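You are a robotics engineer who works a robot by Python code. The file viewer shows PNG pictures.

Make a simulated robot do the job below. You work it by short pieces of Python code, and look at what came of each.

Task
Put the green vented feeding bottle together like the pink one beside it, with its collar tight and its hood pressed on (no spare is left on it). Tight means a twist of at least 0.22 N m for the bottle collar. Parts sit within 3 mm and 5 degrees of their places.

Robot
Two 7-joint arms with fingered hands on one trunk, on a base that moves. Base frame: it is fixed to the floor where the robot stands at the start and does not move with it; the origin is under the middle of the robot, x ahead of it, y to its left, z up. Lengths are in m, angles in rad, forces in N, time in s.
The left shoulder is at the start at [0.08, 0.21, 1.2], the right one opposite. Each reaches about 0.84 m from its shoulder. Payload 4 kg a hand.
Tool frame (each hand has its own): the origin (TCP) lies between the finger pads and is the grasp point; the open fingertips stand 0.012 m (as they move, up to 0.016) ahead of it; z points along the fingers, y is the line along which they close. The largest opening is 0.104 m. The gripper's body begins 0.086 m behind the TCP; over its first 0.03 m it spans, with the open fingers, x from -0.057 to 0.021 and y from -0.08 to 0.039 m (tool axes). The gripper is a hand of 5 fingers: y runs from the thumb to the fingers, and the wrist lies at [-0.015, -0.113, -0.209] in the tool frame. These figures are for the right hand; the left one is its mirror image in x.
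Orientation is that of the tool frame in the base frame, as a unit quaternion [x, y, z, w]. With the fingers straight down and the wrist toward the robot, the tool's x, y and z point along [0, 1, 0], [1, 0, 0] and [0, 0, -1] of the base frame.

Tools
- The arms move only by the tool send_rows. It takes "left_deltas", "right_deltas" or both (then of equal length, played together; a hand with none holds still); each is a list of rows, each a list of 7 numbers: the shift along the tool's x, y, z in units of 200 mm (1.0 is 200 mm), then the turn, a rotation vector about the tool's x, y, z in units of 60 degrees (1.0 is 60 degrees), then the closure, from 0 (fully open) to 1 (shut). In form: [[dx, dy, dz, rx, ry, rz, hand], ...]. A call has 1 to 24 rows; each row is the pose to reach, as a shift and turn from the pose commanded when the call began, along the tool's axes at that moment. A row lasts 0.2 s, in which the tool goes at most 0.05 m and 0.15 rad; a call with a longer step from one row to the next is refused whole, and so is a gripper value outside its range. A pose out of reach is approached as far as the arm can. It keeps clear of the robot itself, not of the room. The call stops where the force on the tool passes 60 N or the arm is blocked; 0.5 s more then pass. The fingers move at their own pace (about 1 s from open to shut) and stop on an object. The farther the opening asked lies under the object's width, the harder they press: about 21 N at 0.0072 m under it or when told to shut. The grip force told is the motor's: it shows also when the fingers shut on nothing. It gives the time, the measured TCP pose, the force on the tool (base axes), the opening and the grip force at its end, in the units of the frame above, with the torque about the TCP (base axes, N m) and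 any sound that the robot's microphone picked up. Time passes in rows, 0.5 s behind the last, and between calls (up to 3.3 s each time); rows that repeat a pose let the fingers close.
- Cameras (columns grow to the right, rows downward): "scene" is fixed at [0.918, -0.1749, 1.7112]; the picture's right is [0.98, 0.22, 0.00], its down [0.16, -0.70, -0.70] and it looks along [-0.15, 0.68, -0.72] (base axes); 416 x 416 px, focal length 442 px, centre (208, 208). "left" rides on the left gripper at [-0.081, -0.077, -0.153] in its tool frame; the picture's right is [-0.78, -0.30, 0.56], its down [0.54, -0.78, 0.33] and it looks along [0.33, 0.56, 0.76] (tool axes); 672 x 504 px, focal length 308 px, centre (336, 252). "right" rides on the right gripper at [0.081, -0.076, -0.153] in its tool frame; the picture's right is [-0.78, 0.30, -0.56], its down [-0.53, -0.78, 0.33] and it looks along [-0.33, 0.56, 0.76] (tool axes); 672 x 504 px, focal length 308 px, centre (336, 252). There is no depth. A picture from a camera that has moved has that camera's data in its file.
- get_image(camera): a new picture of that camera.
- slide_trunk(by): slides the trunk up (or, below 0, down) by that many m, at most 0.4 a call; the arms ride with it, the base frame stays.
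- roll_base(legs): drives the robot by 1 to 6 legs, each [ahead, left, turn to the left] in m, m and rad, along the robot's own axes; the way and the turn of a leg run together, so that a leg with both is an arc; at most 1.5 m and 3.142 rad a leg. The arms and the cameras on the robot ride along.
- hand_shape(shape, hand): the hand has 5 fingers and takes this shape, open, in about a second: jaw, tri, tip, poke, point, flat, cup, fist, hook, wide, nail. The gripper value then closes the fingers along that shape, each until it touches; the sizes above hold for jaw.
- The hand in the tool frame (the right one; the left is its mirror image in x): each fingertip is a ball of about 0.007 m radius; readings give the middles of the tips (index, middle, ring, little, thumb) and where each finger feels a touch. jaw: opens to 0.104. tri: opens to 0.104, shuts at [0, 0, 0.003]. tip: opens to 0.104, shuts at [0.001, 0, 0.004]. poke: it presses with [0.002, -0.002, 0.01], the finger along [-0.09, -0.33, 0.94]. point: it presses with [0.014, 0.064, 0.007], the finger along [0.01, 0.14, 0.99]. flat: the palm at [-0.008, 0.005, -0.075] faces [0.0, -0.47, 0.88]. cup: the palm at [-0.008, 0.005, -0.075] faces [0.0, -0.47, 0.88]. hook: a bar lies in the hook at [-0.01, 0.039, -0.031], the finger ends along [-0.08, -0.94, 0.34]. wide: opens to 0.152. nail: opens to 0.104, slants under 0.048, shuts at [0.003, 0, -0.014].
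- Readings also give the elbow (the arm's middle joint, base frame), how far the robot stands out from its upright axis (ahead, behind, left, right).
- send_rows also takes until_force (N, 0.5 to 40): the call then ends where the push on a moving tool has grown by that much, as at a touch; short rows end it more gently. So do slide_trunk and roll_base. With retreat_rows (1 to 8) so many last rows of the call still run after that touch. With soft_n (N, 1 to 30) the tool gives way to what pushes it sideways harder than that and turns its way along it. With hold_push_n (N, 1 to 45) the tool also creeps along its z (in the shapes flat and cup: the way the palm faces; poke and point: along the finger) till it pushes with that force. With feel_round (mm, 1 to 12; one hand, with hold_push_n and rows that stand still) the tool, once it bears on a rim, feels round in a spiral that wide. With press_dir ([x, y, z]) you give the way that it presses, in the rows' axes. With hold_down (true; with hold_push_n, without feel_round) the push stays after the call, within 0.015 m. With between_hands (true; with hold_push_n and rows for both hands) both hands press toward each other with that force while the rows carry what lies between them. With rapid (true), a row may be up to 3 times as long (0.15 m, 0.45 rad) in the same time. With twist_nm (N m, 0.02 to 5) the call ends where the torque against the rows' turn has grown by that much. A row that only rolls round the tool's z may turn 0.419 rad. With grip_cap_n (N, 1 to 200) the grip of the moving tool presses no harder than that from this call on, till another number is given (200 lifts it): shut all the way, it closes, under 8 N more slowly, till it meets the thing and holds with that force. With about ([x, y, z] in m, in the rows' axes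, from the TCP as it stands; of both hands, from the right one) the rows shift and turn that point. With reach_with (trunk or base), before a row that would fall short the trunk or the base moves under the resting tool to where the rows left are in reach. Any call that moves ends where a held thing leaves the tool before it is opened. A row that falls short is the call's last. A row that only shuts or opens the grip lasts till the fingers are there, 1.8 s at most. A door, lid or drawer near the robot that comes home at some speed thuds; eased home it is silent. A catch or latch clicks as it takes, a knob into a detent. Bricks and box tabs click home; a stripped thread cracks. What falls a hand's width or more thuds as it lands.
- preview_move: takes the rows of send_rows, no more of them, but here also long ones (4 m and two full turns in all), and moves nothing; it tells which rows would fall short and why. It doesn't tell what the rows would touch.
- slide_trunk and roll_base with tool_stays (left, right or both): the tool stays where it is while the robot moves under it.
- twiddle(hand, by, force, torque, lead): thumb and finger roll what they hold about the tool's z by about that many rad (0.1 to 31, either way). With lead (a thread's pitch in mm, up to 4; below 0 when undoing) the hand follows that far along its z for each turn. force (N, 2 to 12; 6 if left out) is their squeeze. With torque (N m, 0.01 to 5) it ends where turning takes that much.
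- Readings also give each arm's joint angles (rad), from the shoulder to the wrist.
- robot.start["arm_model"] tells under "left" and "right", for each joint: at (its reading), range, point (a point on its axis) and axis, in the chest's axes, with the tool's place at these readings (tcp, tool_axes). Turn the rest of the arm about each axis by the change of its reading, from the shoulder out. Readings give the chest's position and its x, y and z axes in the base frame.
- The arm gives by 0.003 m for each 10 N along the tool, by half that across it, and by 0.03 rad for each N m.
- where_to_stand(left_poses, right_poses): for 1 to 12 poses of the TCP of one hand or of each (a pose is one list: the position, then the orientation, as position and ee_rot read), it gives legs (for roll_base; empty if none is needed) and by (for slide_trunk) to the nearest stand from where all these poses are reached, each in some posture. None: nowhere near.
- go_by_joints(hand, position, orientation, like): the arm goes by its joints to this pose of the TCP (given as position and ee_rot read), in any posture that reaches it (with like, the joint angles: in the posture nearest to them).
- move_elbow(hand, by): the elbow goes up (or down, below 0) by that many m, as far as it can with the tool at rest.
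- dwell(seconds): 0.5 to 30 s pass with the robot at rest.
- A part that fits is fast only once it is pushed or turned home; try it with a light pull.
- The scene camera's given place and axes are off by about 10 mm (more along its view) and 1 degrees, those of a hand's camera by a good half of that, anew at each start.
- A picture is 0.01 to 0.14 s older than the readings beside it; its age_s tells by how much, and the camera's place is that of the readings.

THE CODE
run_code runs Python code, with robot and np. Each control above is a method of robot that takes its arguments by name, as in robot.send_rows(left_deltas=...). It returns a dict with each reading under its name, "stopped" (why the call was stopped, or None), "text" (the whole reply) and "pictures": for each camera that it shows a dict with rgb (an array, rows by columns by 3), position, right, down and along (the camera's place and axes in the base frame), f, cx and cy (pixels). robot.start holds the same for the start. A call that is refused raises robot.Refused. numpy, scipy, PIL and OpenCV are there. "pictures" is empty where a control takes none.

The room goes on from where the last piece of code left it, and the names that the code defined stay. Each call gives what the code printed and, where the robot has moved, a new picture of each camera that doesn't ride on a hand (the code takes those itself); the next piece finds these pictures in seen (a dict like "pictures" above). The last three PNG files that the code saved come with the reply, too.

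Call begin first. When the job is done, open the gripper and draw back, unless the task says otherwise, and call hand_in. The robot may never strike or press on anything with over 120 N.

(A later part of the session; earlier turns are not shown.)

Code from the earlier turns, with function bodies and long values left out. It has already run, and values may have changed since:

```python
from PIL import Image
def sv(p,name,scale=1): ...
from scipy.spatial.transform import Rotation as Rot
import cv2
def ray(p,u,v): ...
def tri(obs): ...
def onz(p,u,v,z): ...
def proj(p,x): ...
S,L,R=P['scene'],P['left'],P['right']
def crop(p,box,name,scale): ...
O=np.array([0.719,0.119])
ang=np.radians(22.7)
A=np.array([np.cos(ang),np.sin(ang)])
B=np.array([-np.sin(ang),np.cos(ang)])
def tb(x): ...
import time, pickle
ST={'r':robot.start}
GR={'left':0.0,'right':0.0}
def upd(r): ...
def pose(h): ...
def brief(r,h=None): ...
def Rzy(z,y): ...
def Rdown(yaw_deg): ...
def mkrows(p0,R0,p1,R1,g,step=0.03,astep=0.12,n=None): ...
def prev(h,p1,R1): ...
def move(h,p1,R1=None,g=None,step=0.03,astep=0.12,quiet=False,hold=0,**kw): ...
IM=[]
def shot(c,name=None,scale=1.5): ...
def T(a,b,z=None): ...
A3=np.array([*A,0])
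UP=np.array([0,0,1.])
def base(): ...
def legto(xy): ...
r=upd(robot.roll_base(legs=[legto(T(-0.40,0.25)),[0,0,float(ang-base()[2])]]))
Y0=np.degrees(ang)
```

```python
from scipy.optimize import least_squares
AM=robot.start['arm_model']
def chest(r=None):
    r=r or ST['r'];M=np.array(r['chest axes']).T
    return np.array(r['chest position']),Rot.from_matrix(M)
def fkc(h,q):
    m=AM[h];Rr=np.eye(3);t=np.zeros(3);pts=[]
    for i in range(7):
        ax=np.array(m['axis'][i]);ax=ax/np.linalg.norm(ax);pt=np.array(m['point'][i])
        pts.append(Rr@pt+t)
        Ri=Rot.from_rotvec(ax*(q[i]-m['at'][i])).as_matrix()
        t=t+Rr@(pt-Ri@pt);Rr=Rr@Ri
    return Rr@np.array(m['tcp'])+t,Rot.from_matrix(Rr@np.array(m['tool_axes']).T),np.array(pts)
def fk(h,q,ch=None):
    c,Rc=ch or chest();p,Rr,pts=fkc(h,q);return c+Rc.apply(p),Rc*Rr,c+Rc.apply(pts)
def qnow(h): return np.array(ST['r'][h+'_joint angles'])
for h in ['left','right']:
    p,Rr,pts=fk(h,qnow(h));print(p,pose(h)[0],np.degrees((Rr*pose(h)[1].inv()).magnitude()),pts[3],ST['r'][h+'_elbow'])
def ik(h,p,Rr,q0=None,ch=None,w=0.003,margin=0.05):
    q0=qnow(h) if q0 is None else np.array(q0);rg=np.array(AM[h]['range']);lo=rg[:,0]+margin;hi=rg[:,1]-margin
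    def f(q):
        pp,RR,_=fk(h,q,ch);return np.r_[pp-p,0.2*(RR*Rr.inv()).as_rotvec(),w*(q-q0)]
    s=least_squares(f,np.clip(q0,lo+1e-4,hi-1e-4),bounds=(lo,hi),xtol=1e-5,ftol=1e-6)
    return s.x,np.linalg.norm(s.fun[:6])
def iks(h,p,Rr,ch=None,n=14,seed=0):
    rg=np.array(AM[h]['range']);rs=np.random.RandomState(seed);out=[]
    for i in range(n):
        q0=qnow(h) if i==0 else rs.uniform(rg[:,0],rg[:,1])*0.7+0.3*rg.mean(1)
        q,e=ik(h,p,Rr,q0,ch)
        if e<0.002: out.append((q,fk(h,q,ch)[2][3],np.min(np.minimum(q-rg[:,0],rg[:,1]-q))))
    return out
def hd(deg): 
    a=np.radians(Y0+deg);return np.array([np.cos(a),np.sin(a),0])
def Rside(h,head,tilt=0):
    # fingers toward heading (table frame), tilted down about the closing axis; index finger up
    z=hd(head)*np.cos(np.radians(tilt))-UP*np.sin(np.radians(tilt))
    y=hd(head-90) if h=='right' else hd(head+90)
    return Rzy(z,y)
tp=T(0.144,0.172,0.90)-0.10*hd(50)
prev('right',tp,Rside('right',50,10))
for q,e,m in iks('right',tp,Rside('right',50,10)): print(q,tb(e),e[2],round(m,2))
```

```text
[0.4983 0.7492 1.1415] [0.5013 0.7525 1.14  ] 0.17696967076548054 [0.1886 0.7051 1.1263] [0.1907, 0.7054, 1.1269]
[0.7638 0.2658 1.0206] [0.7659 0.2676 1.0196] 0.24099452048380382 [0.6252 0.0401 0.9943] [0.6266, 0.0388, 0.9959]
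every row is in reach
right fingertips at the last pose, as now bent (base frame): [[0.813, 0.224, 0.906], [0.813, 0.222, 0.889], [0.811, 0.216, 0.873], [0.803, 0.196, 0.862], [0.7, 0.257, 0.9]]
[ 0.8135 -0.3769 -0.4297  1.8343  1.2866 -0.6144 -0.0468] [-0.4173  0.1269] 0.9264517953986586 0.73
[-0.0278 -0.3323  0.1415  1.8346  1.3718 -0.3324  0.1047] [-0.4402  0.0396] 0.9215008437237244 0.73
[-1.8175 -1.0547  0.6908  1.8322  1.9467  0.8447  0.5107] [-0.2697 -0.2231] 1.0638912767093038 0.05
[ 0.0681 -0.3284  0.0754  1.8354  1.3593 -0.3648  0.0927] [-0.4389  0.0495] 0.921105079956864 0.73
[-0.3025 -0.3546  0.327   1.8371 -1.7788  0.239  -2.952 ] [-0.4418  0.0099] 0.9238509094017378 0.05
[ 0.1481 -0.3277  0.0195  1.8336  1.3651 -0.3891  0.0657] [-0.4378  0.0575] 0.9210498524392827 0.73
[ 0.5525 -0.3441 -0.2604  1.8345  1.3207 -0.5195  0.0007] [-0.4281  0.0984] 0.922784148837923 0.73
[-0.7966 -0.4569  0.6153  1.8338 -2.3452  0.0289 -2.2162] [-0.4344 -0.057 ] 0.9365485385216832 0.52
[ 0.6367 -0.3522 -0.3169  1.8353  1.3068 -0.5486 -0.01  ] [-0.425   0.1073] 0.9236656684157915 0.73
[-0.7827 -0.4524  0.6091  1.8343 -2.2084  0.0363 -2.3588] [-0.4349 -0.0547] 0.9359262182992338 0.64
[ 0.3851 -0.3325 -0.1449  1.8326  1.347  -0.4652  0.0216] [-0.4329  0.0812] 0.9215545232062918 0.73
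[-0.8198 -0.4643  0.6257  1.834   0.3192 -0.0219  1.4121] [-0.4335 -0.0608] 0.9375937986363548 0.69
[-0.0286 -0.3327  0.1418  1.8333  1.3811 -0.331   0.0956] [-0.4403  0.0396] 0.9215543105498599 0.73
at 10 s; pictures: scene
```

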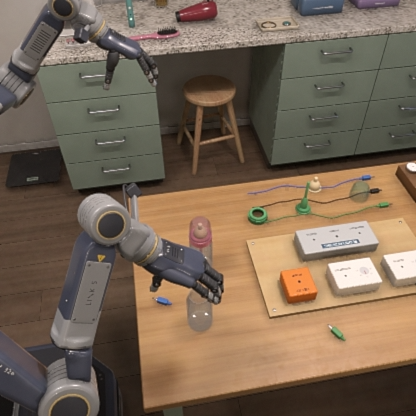

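```python
move('right',tp+[0,0,0.10],Rside('right',50,10))
shot('right','r0.png')
move('right',tp+[0,0,-0.02],Rside('right',55,0))
p=shot('right','r1.png')
```

```text
right p [0.7558, 0.2377, 1.0014] F [-0.7, -0.8, 1.0] M [0.01, -0.01, 0.0] gap 0.1035 gf 0.1 q [0.663, -0.293, -0.387, 2.133, 0.822, -0.681, 0.567]
 t 13.1 stopped None {}
 err mm [ 0.1 -0.1  1.4] deg 0.29
img 5 right
right p [0.7571, 0.2381, 0.8796] F [0.0, 0.9, 0.4] M [0.0, -0.03, -0.02] gap 0.1035 gf 0.1 q [0.651, -0.284, -0.262, 1.6, 1.778, -0.731, -0.37]
 t 14.5 stopped None {}
 err mm [ 1.4  0.3 -0.4] deg 0.2
img 6 right
at 15 s; pictures: scene, r0.png, r1.png
```

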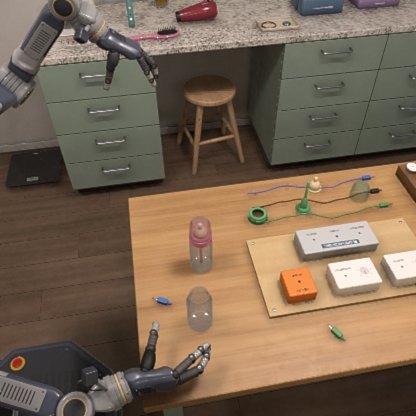

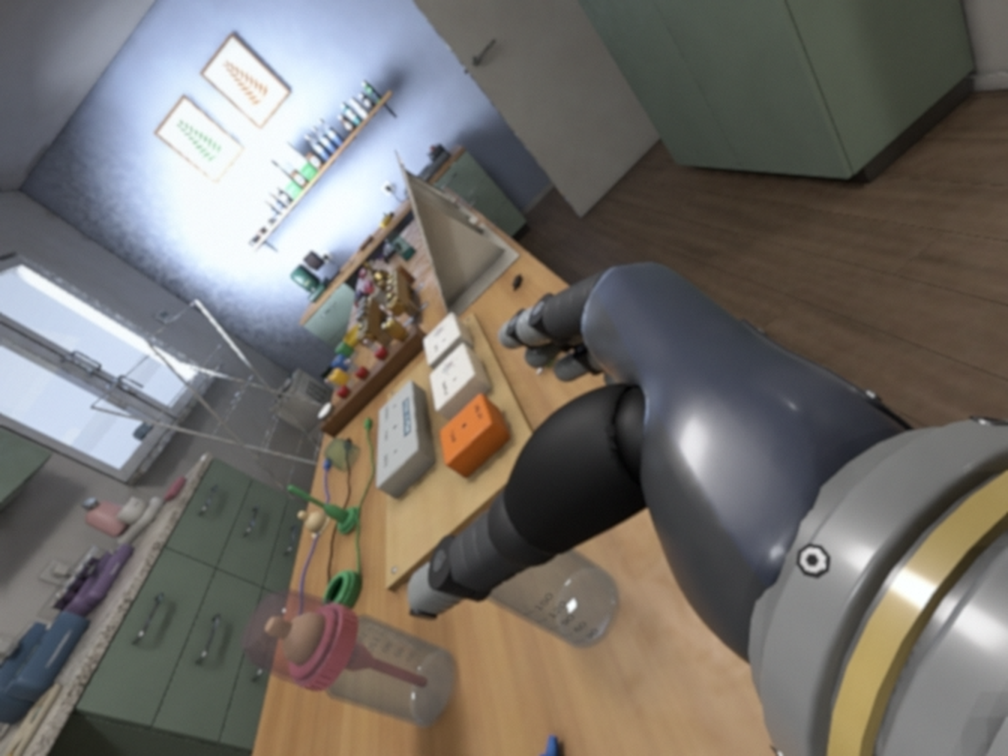

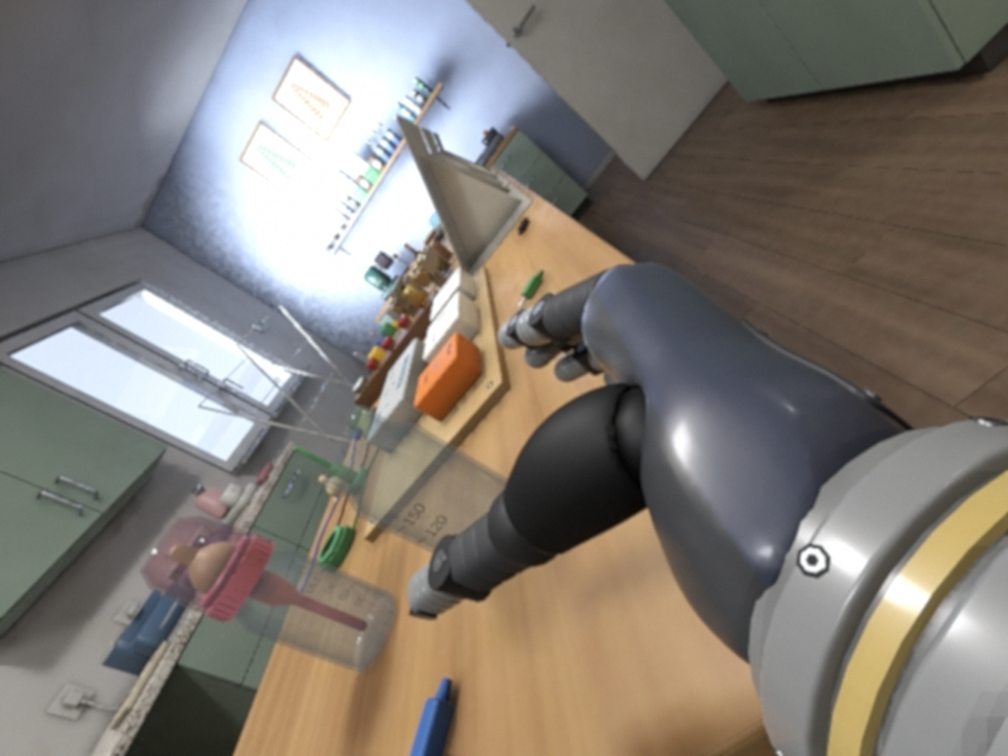

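```python
CAL={'left':np.zeros(6),'right':np.zeros(6),'scene':np.zeros(6)}
def cam(p,cal=None):
    c=CAL[p['cam']] if cal is None else cal
    M=np.column_stack([p['right'],p['down'],p['along']]);M=Rot.from_matrix(M).as_matrix()
    pos=np.array(p['position'])+M@c[:3];M=M@Rot.from_rotvec(c[3:6]).as_matrix()
    return pos,M
def cc(p):
    pos,M=cam(p);q=dict(p);q.update(position=pos,right=M[:,0],down=M[:,1],along=M[:,2]);return q
def projs(p,X,cal=None):
    pos,M=cam(p,cal);d=(np.atleast_2d(X)-pos)@M
    return np.c_[p['cx']+p['f']*d[:,0]/d[:,2],p['cy']+p['f']*d[:,1]/d[:,2]]
def plane_view(p,C,ex,ey,w,h,res=0.0002,grid=0.01,name=None):
    # resample picture onto plane through C (ex right, ey up); returns image
    nx,ny=int(w/res),int(h/res)
    xs=(np.arange(nx)-nx/2+.5)*res;ys=-(np.arange(ny)-ny/2+.5)*res
    X=np.array(C)+xs[None,:,None]*np.array(ex)+ys[:,None,None]*np.array(ey)
    uv=(projs(p,X.reshape(-1,3))-0.5).reshape(ny,nx,2).astype(np.float32)
    im=cv2.remap(np.asarray(p['rgb']).astype(np.uint8),uv[...,0],uv[...,1],cv2.INTER_CUBIC)
    if grid:
        for k in range(-int(w/2/grid),int(w/2/grid)+1):
            x=int(nx/2+k*grid/res);cv2.line(im,(x,ny-14),(x,ny),(255,255,0),1);cv2.line(im,(x,0),(x,14),(255,255,0),1)
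            cv2.putText(im,str(int(round(k*grid*1000))),(x-8,26),0,0.35,(255,255,0),1)
        for k in range(-int(h/2/grid),int(h/2/grid)+1):
            y=int(ny/2-k*grid/res);cv2.line(im,(0,y),(14,y),(255,255,0),1);cv2.line(im,(nx-14,y),(nx,y),(255,255,0),1)
            cv2.putText(im,str(int(round(k*grid*1000))),(16,y+4),0,0.35,(255,255,0),1)
        cv2.drawMarker(im,(nx//2,ny//2),(0,255,255),cv2.MARKER_CROSS,12,1)
    if name: Image.fromarray(im).save(name)
    return im
def side_view(p,C,w,h,res=0.0002,name=None,axis=UP,grid=0.01):
    pos,_=cam(p);d=np.array(C)-pos;ex=np.cross(d,axis);ex/=np.linalg.norm(ex)
    return plane_view(p,C,ex,axis,w,h,res,grid,name)
def top_view(p,C,w,res=0.0002,name=None,grid=0.01):
    return plane_view(p,C,[1,0,0],[0,1,0],w,w,res,grid,name)
def hcat(ims,name):
    H=max(i.shape[0] for i in ims)
    Image.fromarray(np.hstack([np.pad(i,((0,H-i.shape[0]),(0,4),(0,0))) for i in ims])).save(name)
for i,(a,b,z,yaw) in enumerate([(0.12,0.52,1.08,-10),(0.20,0.56,1.02,-45),(0.10,0.46,1.04,15)]):
    move('left',T(a,b,z),Rdown(Y0+yaw))
    shot('left',f'l{i}.png')
hcat([side_view(IM[6],[0.751,0.494,0.892],0.1,0.22,0.00025),side_view(IM[6],[0.786,0.3335,0.892],0.1,0.22,0.00025),side_view(IM[5],[0.751,0.494,0.892],0.1,0.22,0.00025)],'a.png')
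```

```text
left p [0.6287, 0.6439, 1.0786] F [-0.2, -0.1, 0.0] M [0.02, 0.01, 0.01] gap 0.1036 gf 0.0 q [0.962, 1.295, -0.949, 1.744, 1.084, -1.618, 0.351]
 t 16.2 stopped None {}
 err mm [-0.3 -1.1 -1.4] deg 0.72
img 7 left
left p [0.6889, 0.7131, 1.0226] F [-1.1, 0.4, 0.5] M [-0.02, 0.0, 0.03] gap 0.1036 gf 0.1 q [0.815, 1.281, -0.904, 1.086, 1.393, -1.475, -0.679]
 t 18.2 stopped None {}
 err mm [1.5 0.3 2.6] deg 0.71
img 8 left
left p [0.6337, 0.5811, 1.0387] F [0.7, -0.3, -0.4] M [0.02, 0.0, 0.01] gap 0.1036 gf 0.0 q [0.778, 1.227, -1.103, 1.925, 0.728, -1.826, 1.011]
 t 20.4 stopped None {}
 err mm [-0.  -0.9 -1.3] deg 0.61
img 9 left
at 20 s; pictures: scene, l1.png, l2.png, a.png
```

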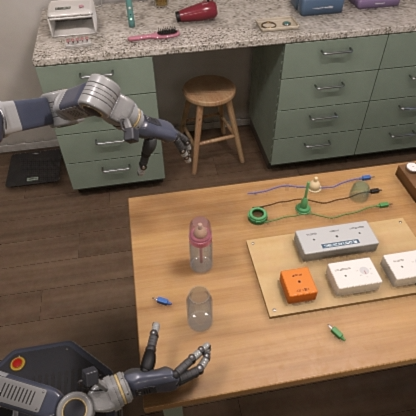

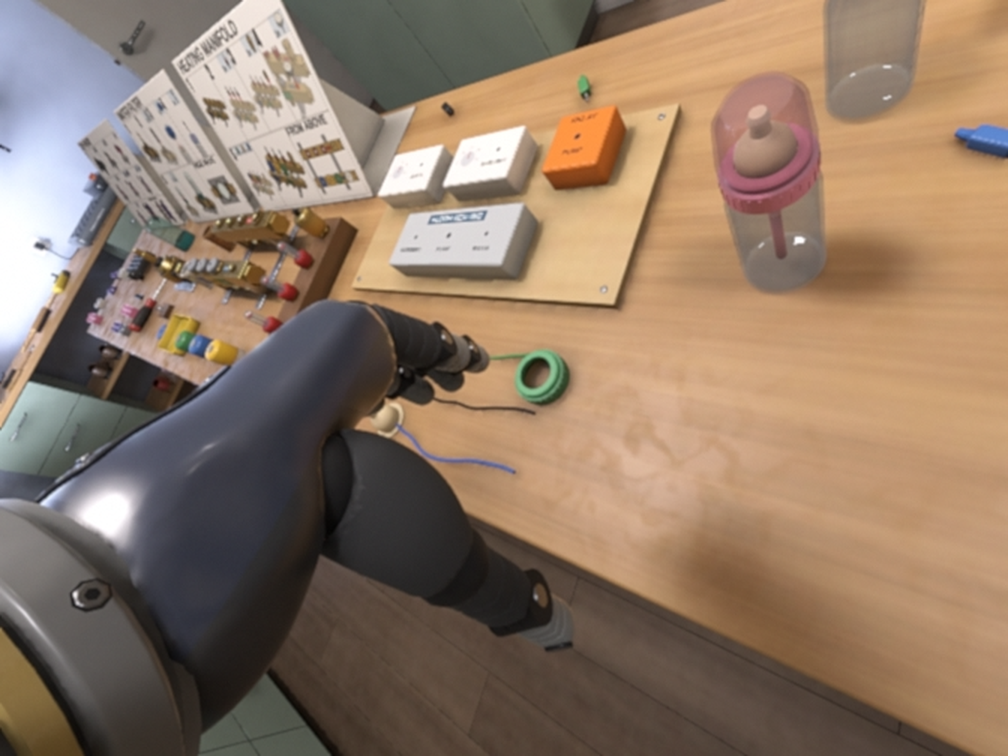

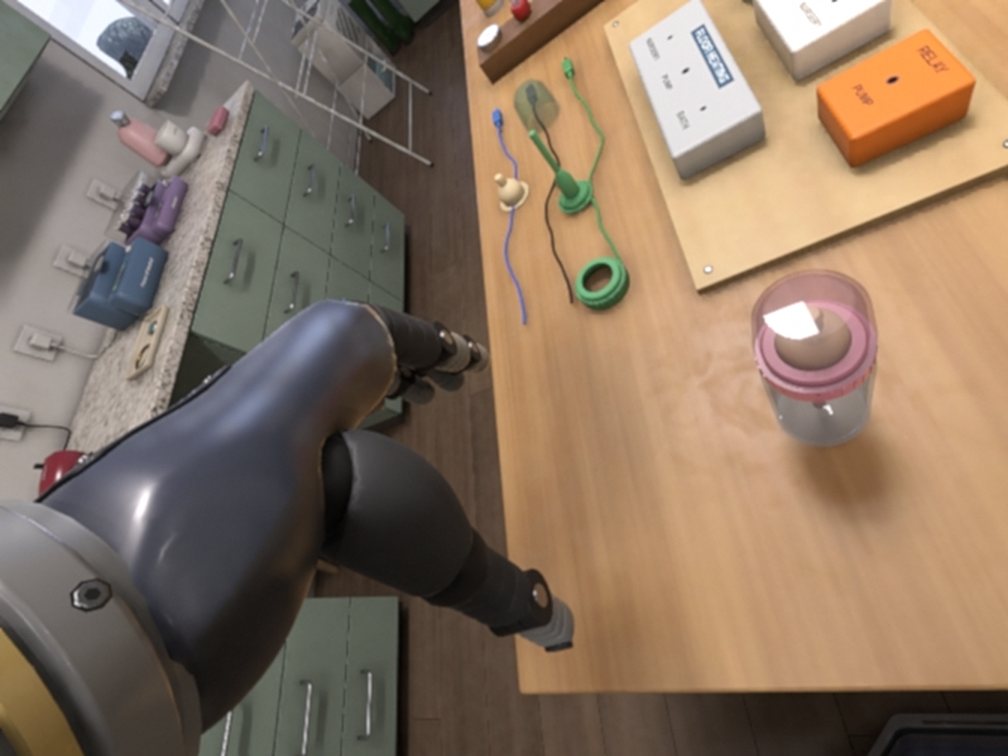

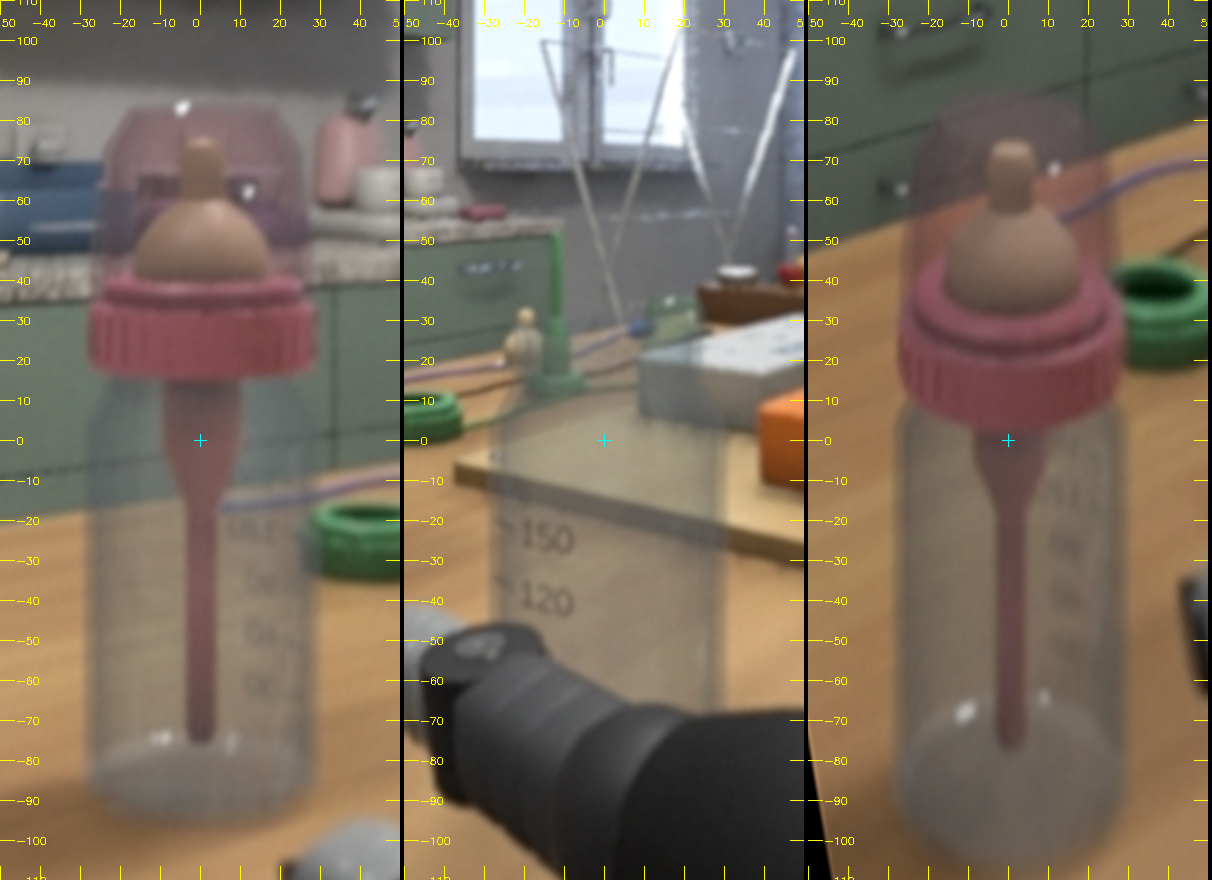

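```python
for p,c in [(S,'scene'),(L,'left'),(R,'right')]: p['cam']=c
picks={
's1':{0:(818,172),1:(333,352),2:(249,209),3:(413,193),4:(115,139),5:(394,570),8:(603,289),9:(708,269)},
's2':{1:(491,450),2:(388,371),3:(445,371),4:(372,274),6:(490,385),8:(661,117)},
's3':{0:(636,33),1:(471,146),2:(491,125),8:(361,279),9:(615,24)},
'or':{1:(497,374),2:(420,293),4:(364,174),8:(577,136),9:(892,79)},
'gc':{0:(739,33),1:(459,236),2:(434,168),3:(584,243),4:(293,8),8:(449,235),9:(686,71)},
'gn':{0:(766,54),1:(440,268),2:(398,181),3:(547,234),4:(267,41),8:(486,233),9:(702,108)},
}
OBS={k:{i:np.array(v)/1.5 for i,v in d.items()} for k,d in picks.items()}
X0={k:tri([(IM[i],*v) for i,v in d.items()])[0] for k,d in OBS.items()}
def bundle(OBS,X0,pose_sig=(0.0004,0.0008),verbose=True):
    keys=list(OBS);ids=sorted({i for d in OBS.values() for i in d})
    cams=['left','right','scene']
    def unpack(x):
        return {c:x[6*j:6*j+6] for j,c in enumerate(cams)},{k:x[18+3*j:21+3*j] for j,k in enumerate(keys)},{i:x[18+3*len(keys)+6*j:24+3*len(keys)+6*j] for j,i in enumerate(ids)}
    def f(x):
        C,X,D=unpack(x);res=[]
        for i in ids:
            ks=[k for k in keys if i in OBS[k]]
            res.append(((projs(IM[i],np.array([X[k] for k in ks]),C[IM[i]['cam']]+D[i])-np.array([OBS[k][i] for k in ks]))/0.3).ravel())
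        n=sum(len(r) for r in res);f.n=n
        for c in cams:
            s=2 if c=='scene' else 1
            res.append(C[c]/np.array([0.004*s]*3+[0.007*s]*3))
        for i in ids: res.append(D[i]/np.array([pose_sig[0]]*3+[pose_sig[1]]*3))
        return np.concatenate(res)
    x0=np.concatenate([CAL[c] for c in cams]+[X0[k] for k in keys]+[np.zeros(6)]*len(ids))
    s=least_squares(f,x0,loss='soft_l1',x_scale=0.001)
    C,X,D=unpack(s.x);r=f(s.x)
    sd=np.sqrt(np.diag(np.linalg.pinv(s.jac.T@s.jac)))
    if verbose:
        print('rms px',0.3*np.sqrt(np.mean(r[:f.n]**2)))
        for j,c in enumerate(cams): print(c,C[c]*1000,'sd',np.round(sd[6*j:6*j+6]*1000,1))
        for k in keys: print(k,X[k])
    return C,X,D
C,X,D=bundle(OBS,X0)
CAL.update(C)
rows=[]
for k in OBS:
    rows.append(np.hstack([top_view(IM[i],X[k],0.03,0.0003,grid=0) for i in range(10)]))
Image.fromarray(np.vstack(rows)).save('a.png')
```

```text
rms px 0.4038803218668532
left [ 4.3956 -0.7602 -8.0834  4.4608  2.7054  4.5083] sd [1.7 1.5 1.5 3.1 2.9 2.5]
right [ 5.7863  7.4659 -5.8939 -1.3915  5.4908 -3.7011] sd [1.8 1.3 1.4 2.5 3.5 2.6]
scene [-0.  0. -0. -0.  0. -0.] sd [ 8.  8.  8. 14. 14. 14.]
s1 [0.8614 0.5727 0.811 ]
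s2 [0.941  0.3836 0.8111]
s3 [1.2498 0.737  0.8096]
or [0.9882 0.4502 0.8478]
gc [1.072  0.6118 0.8479]
gn [1.0155 0.5887 0.8474]
at 20 s; pictures: a.png
```

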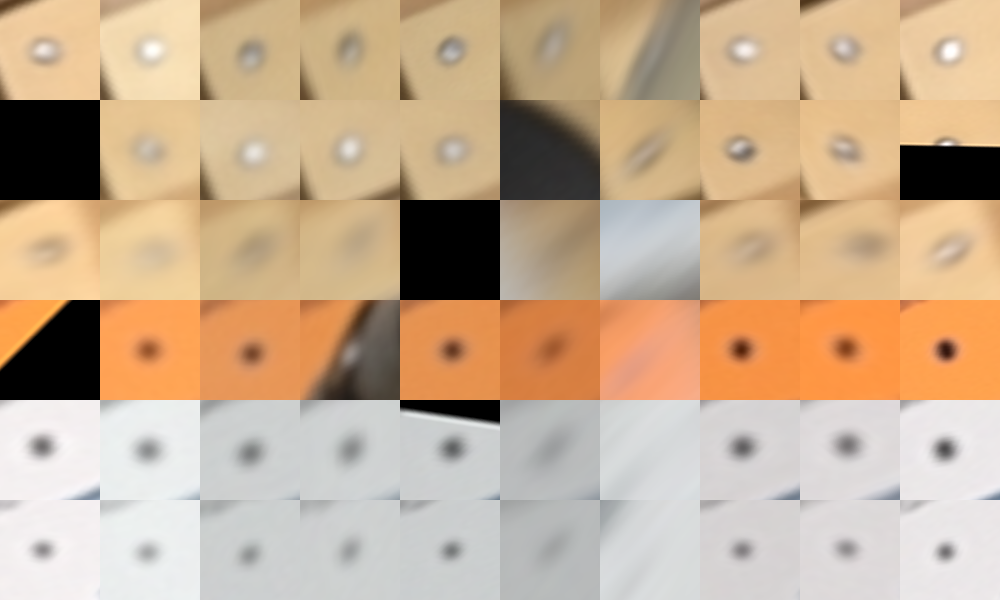

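```python
def centroid(p,Xk,kind):
    uv=projs(p,Xk)[0]
    pos,M=cam(p)
    if (Xk-pos)@M[:,2]<0.05 or not(8<uv[0]<p['rgb'].shape[1]-8 and 8<uv[1]<p['rgb'].shape[0]-8): return None
    d=Xk-pos
    if -d[2]/np.linalg.norm(d)<0.4: return None
    Xc=Xk.copy();res=0.0003
    for it in range(2):
        im=top_view(p,Xc,0.018,res,grid=0).astype(float);n=im.shape[0]
        g=-im.sum(2) if kind=='dot' else im[...,2]/(im[...,0]+1)
        yy,xx=np.mgrid[:n,:n]-(n-1)/2;rr=np.hypot(xx,yy)*res
        ring=(rr>0.007)&(rr<0.009);bg=np.median(g[ring]);sd=g[ring].std()
        w=(g-bg)*(rr<0.007);m=w.max()
        if m<6*sd or m<=0: return None
        w=np.clip(w-0.3*m,0,None)
        Xc=Xc+np.array([(w*xx).sum(),-(w*yy).sum(),0])/w.sum()*res
    if np.linalg.norm(Xc-Xk)>0.004: return None
    return projs(p,Xc)[0]
IM+= [L,R,S]; 
for j,p in enumerate(IM): p['id']=j
FX=dict(X);FX['gf']=2*X['gc']-X['gn'];FX['w1']=tri([(cc(IM[2]),484/1.5,255/1.5),(cc(IM[8]),498/1.5,149/1.5),(cc(IM[4]),402/1.5,105/1.5)])[0]
KIND={k:('screw' if k[0]=='s' else 'dot') for k in FX}
def collect():
    OB={}
    for k in FX:
        d={}
        for p in IM:
            uv=centroid(p,FX[k],KIND[k])
            if uv is not None: d[p['id']]=uv
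        if len(d)>=2: OB[k]=d
    return OB
OB=collect();print({k:list(d) for k,d in OB.items()})
# hand masks + SIFT
def handmask(c):
    m=np.full((504,672),255,np.uint8)
    if c=='scene': return None
    poly=np.array([(325,205),(400,165),(450,165),(620,270),(672,265),(672,504),(490,504),(490,440),(420,350),(290,425),(260,410),(280,350),(330,290),(370,265),(325,240)])
    if c=='left': poly=np.array([(335,225),(260,190),(200,190),(30,320),(0,320),(0,504),(160,504),(220,385),(370,445),(395,420),(370,370),(280,285),(335,255)])
    cv2.fillPoly(m,[poly],0);return m
sift=cv2.SIFT_create(contrastThreshold=0.02)
def feats(p):
    if 'kp' not in p:
        g=cv2.cvtColor(np.asarray(p['rgb']).astype(np.uint8),cv2.COLOR_RGB2GRAY)
        kp,de=sift.detectAndCompute(g,handmask(p['cam']));p['kp']=np.array([k.pt for k in kp])+0.25;p['de']=de;p['sz']=np.array([k.size for k in kp])
def dirs(p,uv,cal=None):
    pos,M=cam(p,cal);d=np.c_[(uv[:,0]-p['cx'])/p['f'],(uv[:,1]-p['cy'])/p['f'],np.ones(len(uv))]@M.T
    return pos,d/np.linalg.norm(d,axis=1)[:,None]
def epi(o1,d1,o2,d2):
    b=o2-o1;b=b/np.linalg.norm(b);n1=np.cross(b,d1);n2=np.cross(b,d2)
    return (n1*d2).sum(1)/np.sqrt((n1**2).sum(1)+(n2**2).sum(1))*308
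MT={}
def matchall(ids):
    bf=cv2.BFMatcher()
    for i in ids:
        for j in ids:
            if j<=i or (i,j) in MT: continue
            p,q=IM[i],IM[j];feats(p);feats(q)
            if np.linalg.norm(cam(p)[0]-cam(q)[0])<0.02: continue
            ms=[m for m,n in bf.knnMatch(p['de'],q['de'],k=2) if m.distance<0.7*n.distance and p['sz'][m.queryIdx]<10]
            if len(ms)<6: continue
            u=p['kp'][[m.queryIdx for m in ms]];v=q['kp'][[m.trainIdx for m in ms]]
            e=epi(*dirs(p,u),*dirs(q,v));ok=np.abs(e)<2
            if ok.sum()>=6: MT[i,j]=(u[ok],v[ok])
matchall(list(range(12)));print({k:len(v[0]) for k,v in MT.items()})
def bundle2(OBS,X0,pose_sig=(0.0004,0.0008)):
    keys=list(OBS);ids=sorted({i for d in OBS.values() for i in d}|{i for k in MT for i in k})
    cams=['left','right','scene']
    def unpack(x):
        return {c:x[6*j:6*j+6] for j,c in enumerate(cams)},{k:x[18+3*j:21+3*j] for j,k in enumerate(keys)},{i:x[18+3*len(keys)+6*j:24+3*len(keys)+6*j] for j,i in enumerate(ids)}
    def f(x):
        C,X,D=unpack(x);res=[]
        for i in ids:
            ks=[k for k in keys if i in OBS[k]]
            if ks: res.append(((projs(IM[i],np.array([X[k] for k in ks]),C[IM[i]['cam']]+D[i])-np.array([OBS[k][i] for k in ks]))/0.15).ravel())
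        f.n=sum(len(r) for r in res)
        for (i,j),(u,v) in MT.items():
            res.append(epi(*dirs(IM[i],u,C[IM[i]['cam']]+D[i]),*dirs(IM[j],v,C[IM[j]['cam']]+D[j]))/0.35)
        f.m=sum(len(r) for r in res)
        for c in cams:
            s=2 if c=='scene' else 1
            res.append(C[c]/np.array([0.005*s]*3+[0.007*s]*3))
        for i in ids: res.append(D[i]/np.array([pose_sig[0]]*3+[pose_sig[1]]*3))
        return np.concatenate(res)
    x0=np.concatenate([CAL[c] for c in cams]+[X0[k] for k in keys]+[np.zeros(6)]*len(ids))
    s=least_squares(f,x0,loss='soft_l1',x_scale=0.001,max_nfev=15)
    C,X,D=unpack(s.x);r=f(s.x)
    sd=np.sqrt(np.diag(np.linalg.pinv(s.jac.T@s.jac)))
    print('rms px',0.15*np.sqrt(np.mean(r[:f.n]**2)),0.35*np.sqrt(np.mean(r[f.n:f.m]**2)))
    for j,c in enumerate(cams): print(c,C[c]*1000,'sd',np.round(sd[6*j:6*j+6]*1000,1))
    for k in keys: print(k,X[k])
    for i in ids: print(i,np.round(D[i]*1000,1))
    return C,X,D
t0=time.time();C,X,D=bundle2(OB,FX);print(time.time()-t0)
```

```text
{'s1': [0, 1, 2, 3, 4, 5, 7, 8, 9], 's2': [1, 2, 3, 4, 7, 8, 10, 11], 's3': [0, 7, 9], 'or': [1, 2, 4, 5, 7, 8, 9, 10], 'gc': [0, 1, 2, 3, 7, 8, 9], 'gn': [0, 1, 2, 3, 4, 7, 8, 9, 10], 'gf': [0, 1, 2, 3, 7, 8, 9], 'w1': [2, 4, 7, 8, 10]}
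{(0, 1): 17, (0, 4): 14, (0, 7): 108, (0, 8): 20, (0, 9): 71, (0, 10): 21, (1, 2): 23, (1, 4): 11, (1, 7): 44, (1, 8): 53, (1, 9): 29, (1, 10): 21, (2, 3): 29, (2, 4): 17, (2, 5): 8, (2, 7): 15, (2, 8): 18, (2, 9): 9, (2, 10): 19, (3, 5): 31, (3, 6): 9, (3, 7): 18, (3, 8): 10, (3, 10): 31, (4, 7): 15, (4, 9): 21, (4, 10): 19, (4, 11): 12, (5, 6): 135, (5, 7): 8, (5, 8): 6, (5, 10): 23, (6, 9): 7, (6, 10): 6, (7, 8): 19, (7, 9): 99, (7, 10): 124, (8, 10): 30, (9, 10): 25}
rms px 0.07657093317681911 0.4013953757868283
left [ 1.8125 -0.8951 -5.5944  5.4156  7.295   4.632 ] sd [0.6 0.6 0.9 1.  0.9 1. ]
right [ 6.9893  6.5296 -6.677  -2.9125  1.7124 -4.5097] sd [0.4 0.4 0.8 0.7 0.8 1. ]
scene [-0.  0.  0. -0.  0.  0.] sd [10. 10. 10. 14. 14. 14.]
s1 [0.8613 0.5731 0.8107]
s2 [0.9406 0.3837 0.811 ]
s3 [1.2452 0.7347 0.8121]
or [0.9885 0.4505 0.8469]
gc [1.0724 0.6129 0.8467]
gn [1.0152 0.5889 0.8468]
gf [1.1297 0.637  0.8467]
w1 [1.0956 0.4911 0.8467]
0 [-0.1  0.1 -0.1  1.3 -1.1  1. ]
1 [ 0.1 -0.1 -0.5  0.4  0.7 -0.1]
2 [-0.3 -0.3 -0.1  0.1 -0.4  2.8]
3 [ 0.4  0.2 -0.3  0.1 -0.2  0.1]
4 [-0.1  0.1  0.5 -1.4 -0.5  0.1]
5 [-0.1  0.2  0.6 -0.8  2.6 -0.9]
6 [ 0.1 -0.  -0.   0.3 -0.3 -0.1]
7 [-0.1 -0.2  0.2  0.5  1.  -1.6]
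8 [ 0.1 -0.3  0.4 -0.1  0.1 -0.4]
9 [-0.3  0.3 -1.6 -0.6  0.4 -0.1]
10 [ 0.4  0.1  0.  -0.6 -0.4  0.8]
11 [-0.  -0.1 -0.   0.3 -0.  -0.1]
37.72192597389221
at 20 s; pictures: none, as the robot has not moved
```

```python
CAL.update(C);FX.update(X)
print('mouth',tri([(cc(IM[2]),237/1.5,462/1.5),(cc(IM[3]),254/1.5,299/1.5),(cc(IM[4]),324/1.5,409/1.5),(cc(R),165/1.5,90/1.5),(cc(L),590/1.5,210/1.5)]))
print('corner NL',tri([(cc(IM[0]),782/1.5,562/1.5),(cc(IM[9]),520/1.5,687/1.5)]))
print('cable end blue',tri([(cc(IM[0]),645/1.5,267/1.5),(cc(IM[9]),525/1.5,323/1.5),(cc(IM[1]),162/1.5,211/1.5),(cc(IM[8]),515/1.5,471/1.5)]))
BT=np.array([0.786,0.3335,0.92])
hcat([top_view(IM[i],BT,0.08,0.00025) for i in (2,3,4,11)],'a.png')
hcat([top_view(IM[i],[BT[0],BT[1],0.802],0.08,0.00025) for i in (2,3,4,8)],'b.png')
hcat([side_view(IM[6],[0.751,0.494,0.90],0.08,0.22,0.00025)]+[side_view(IM[i],[BT[0],BT[1],0.90],0.08,0.22,0.00025) for i in (6,11,10)],'c.png')
```

```text
mouth (array([0.7735, 0.3228, 0.9129]), [0.0021, 0.0011, 0.002, 0.0013, 0.0008])
corner NL (array([0.4751, 0.6793, 0.7993]), [0.0009, 0.0009])
cable end blue (array([0.8165, 0.7651, 0.8053]), [0.0003, 0.0005, 0.0002, 0.0003])
at 20 s; pictures: a.png, b.png, c.png
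```

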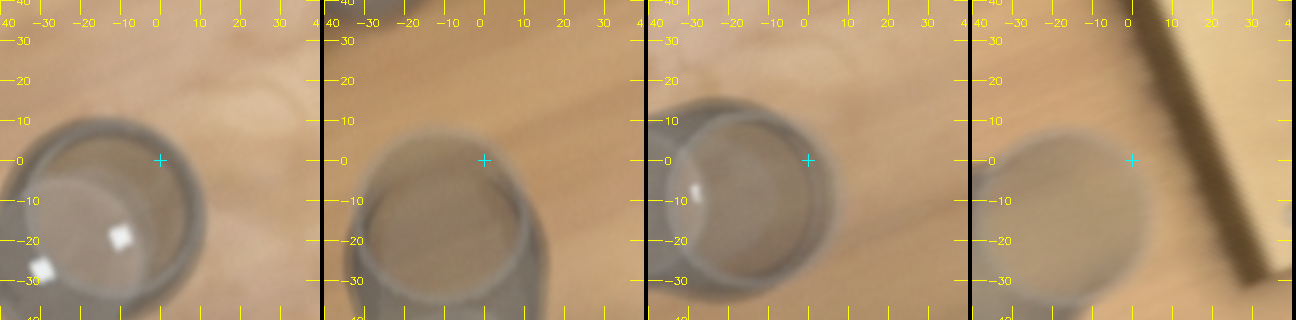

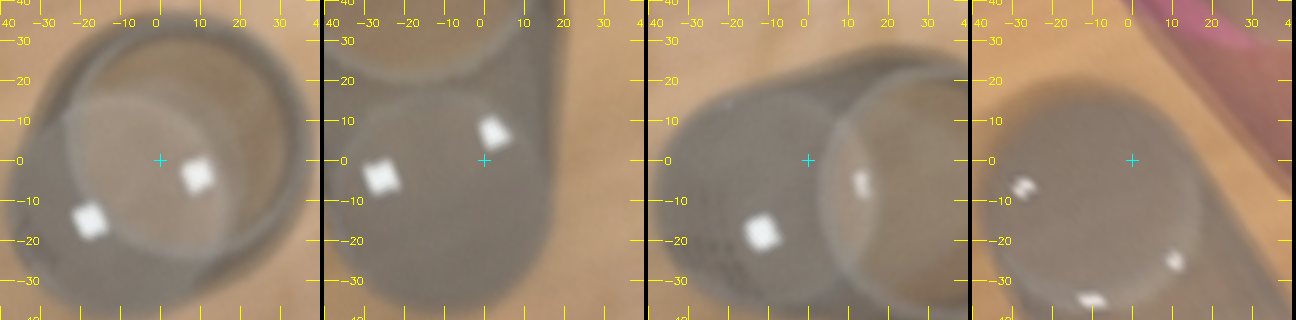

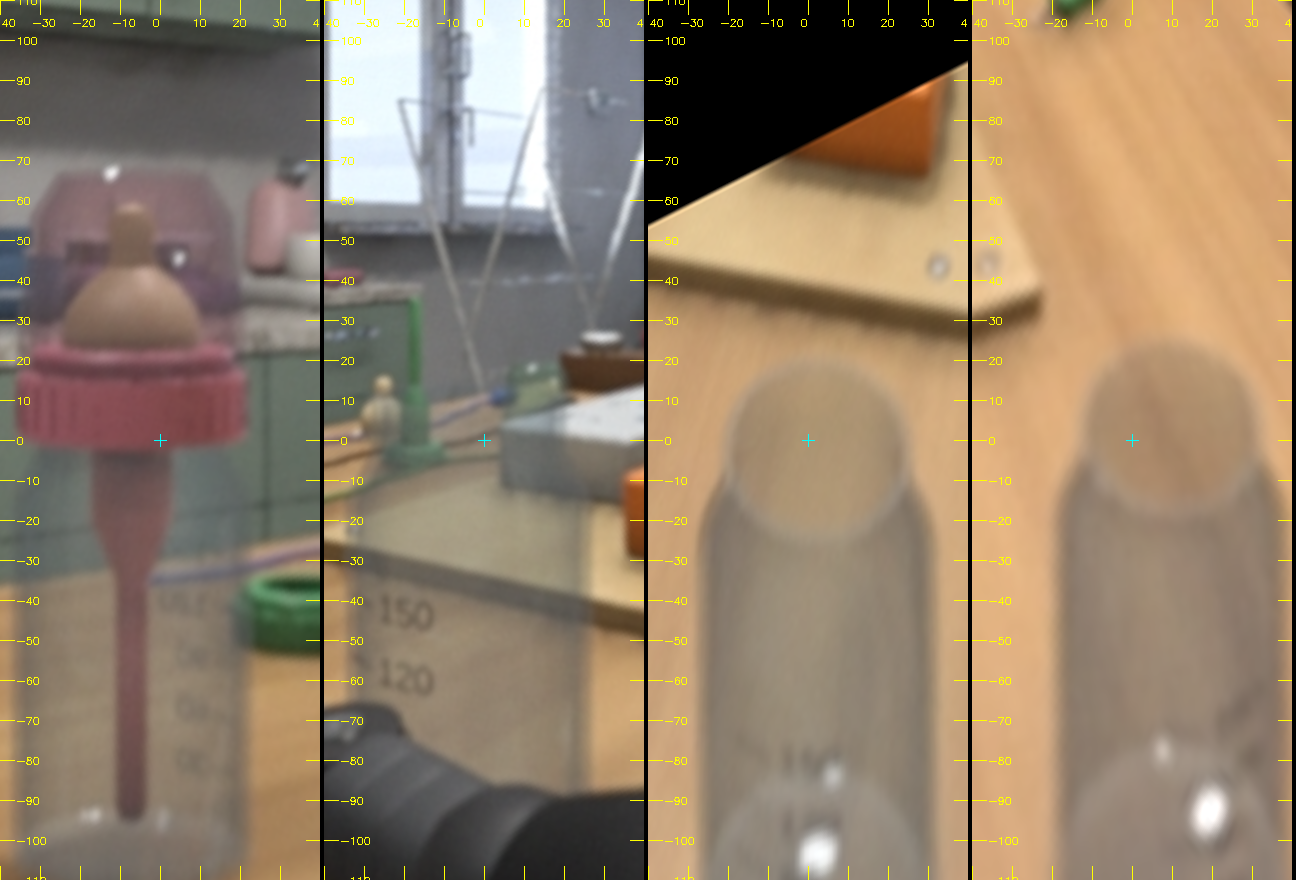

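```python
BT=np.array([0.7745,0.3235,0.913])
PK=tri([(cc(IM[2]),95/1.5,186/1.5),(cc(IM[3]),302/1.5,41/1.5),(cc(IM[8]),758/1.5,112/1.5),(cc(IM[6]),172/1.5,549/1.5),(cc(IM[5]),267/1.5,623/1.5)]);print(PK);PK=PK[0]
def circ(im,r,res,col=(255,0,0),c=(0,0)):
    n=im.shape
    for t in np.linspace(0,2*np.pi,36,endpoint=False):
        cv2.circle(im,(int(round(n[1]/2+(c[0]+r*np.cos(t))/res)),int(round(n[0]/2-(c[1]+r*np.sin(t))/res))),0,col,1)
    return im
hcat([circ(top_view(IM[i],BT,0.06,0.0002),0.022,0.0002) for i in (2,3,4,11)],'a.png')
hcat([circ(top_view(IM[i],[BT[0],BT[1],0.802],0.08,0.00025),0.028,0.00025) for i in (2,3,4,8)],'b.png')
hcat([side_view(IM[6],[PK[0],PK[1],0.90],0.08,0.22,0.0002)]+[side_view(IM[i],[BT[0],BT[1],0.90],0.08,0.22,0.0002) for i in (6,11)],'c.png')
```

```text
(array([0.7403, 0.4822, 0.9585]), [0.0017, 0.0012, 0.0014, 0.0004, 0.0029])
at 20 s; pictures: a.png, b.png, c.png
```

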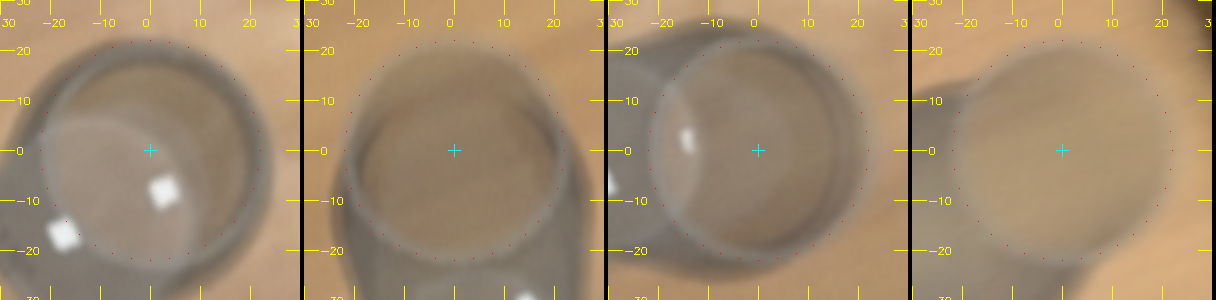

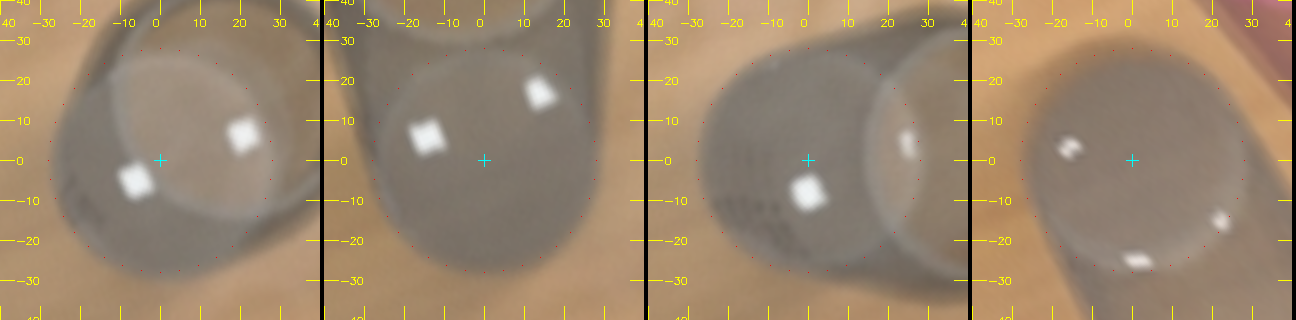

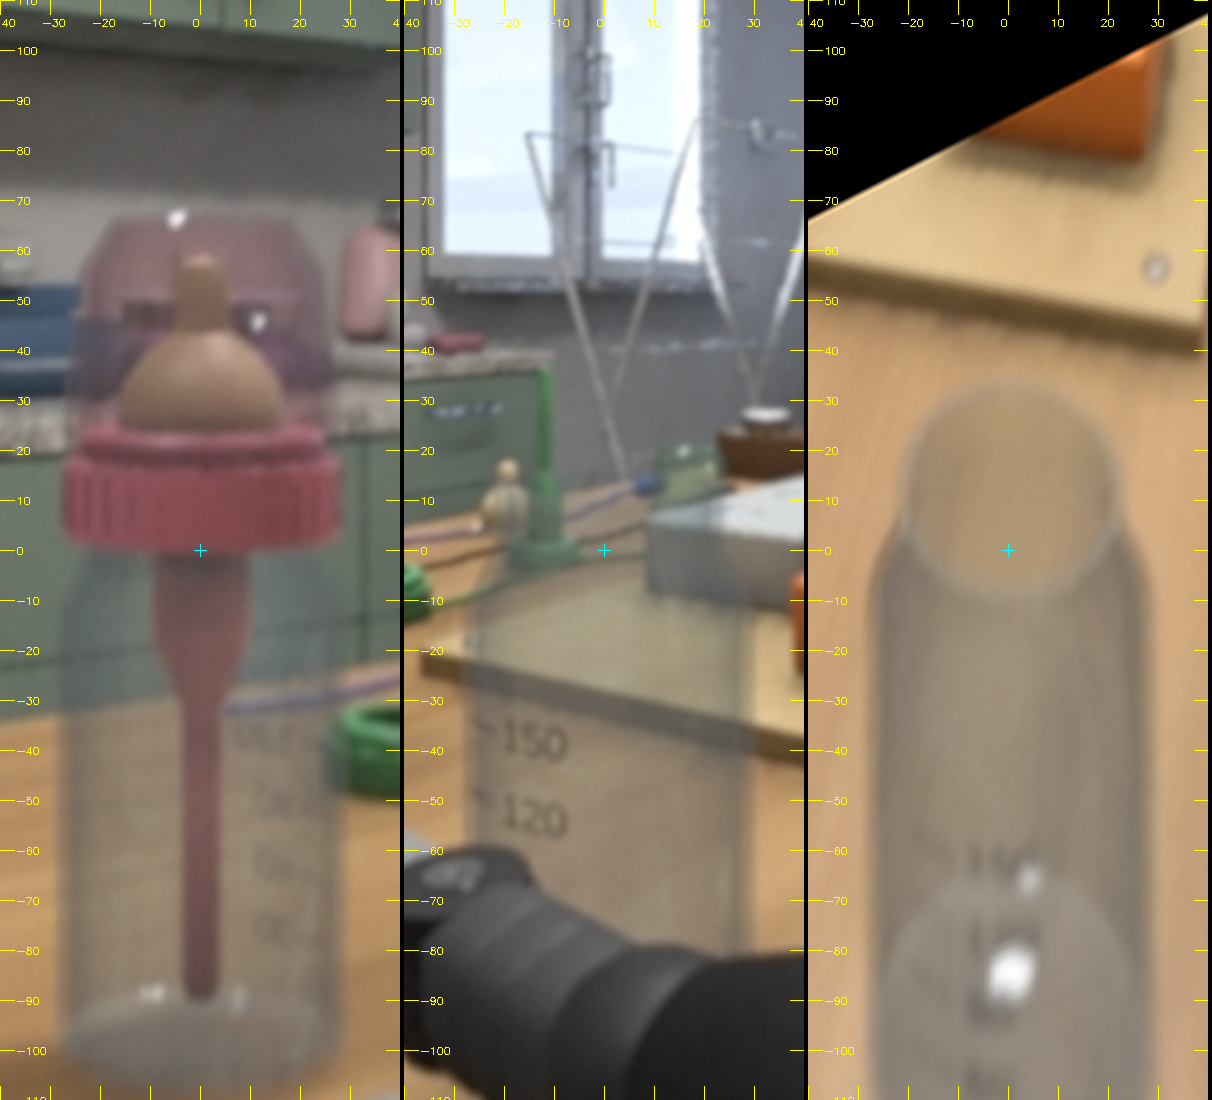

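```python
BT=np.array([0.775,0.3232,0.913]);ZT=0.800
print(tb(BT),tb(PK),tb(base()))
p,Rr=pose('right')
move('right',p+[0,0,0.16]-0.03*A3,Rside('right',55,20))
move('right',T(0.02,0.05,1.07),Rdown(Y0+20))
move('left',T(0.02,0.45,1.07),Rdown(Y0-20))
r=upd(robot.slide_trunk(by=0.05))
print(r['stands out'],r['left_elbow'],r['right_elbow'])
r=upd(robot.roll_base(legs=[legto(T(-0.45,0.75)),[0,0,-np.pi/2]]));print(r['stopped'],tb(base()),base(),r['stands out'])
shot('left','l.png');shot('right','r.png')
```

```text
[0.1305 0.1668] [0.1599 0.3268] [-0.4055  0.2523]
right p [0.7292, 0.2246, 1.0394] F [0.2, 0.3, 0.1] M [-0.02, -0.02, 0.06] gap 0.1035 gf 0.1 q [0.552, -0.154, -0.243, 2.34, 0.648, -1.068, 0.785]
 t 22.1 stopped None {}
 err mm [-0.6 -2.1  0. ] deg 0.18
right p [0.7173, 0.174, 1.0703] F [-0.9, -0.3, 0.2] M [0.01, 0.01, 0.02] gap 0.1035 gf 0.0 q [0.808, 1.009, -0.693, 2.142, 0.995, -1.976, 0.356]
 t 26.0 stopped None {}
 err mm [-0.9  1.2  0.3] deg 0.48
left p [0.5636, 0.541, 1.072] F [0.2, 1.1, 0.6] M [0.0, 0.01, -0.02] gap 0.1036 gf 0.1 q [0.991, 1.218, -0.92, 2.126, 1.189, -1.754, 0.48]
 t 27.7 stopped None {}
 err mm [-0.2 -0.9  2. ] deg 0.48
[0.502, 0.27, 0.528, 0.472] [0.2751, 0.6937, 1.13] [0.6253, -0.0782, 1.0747]
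None [-0.4493  0.7479] [ 0.0159  0.6356 -1.162 ] [0.502, 0.27, 0.527, 0.472]
img 13 left
img 14 right
at 36 s; pictures: scene, l.png, r.png
```

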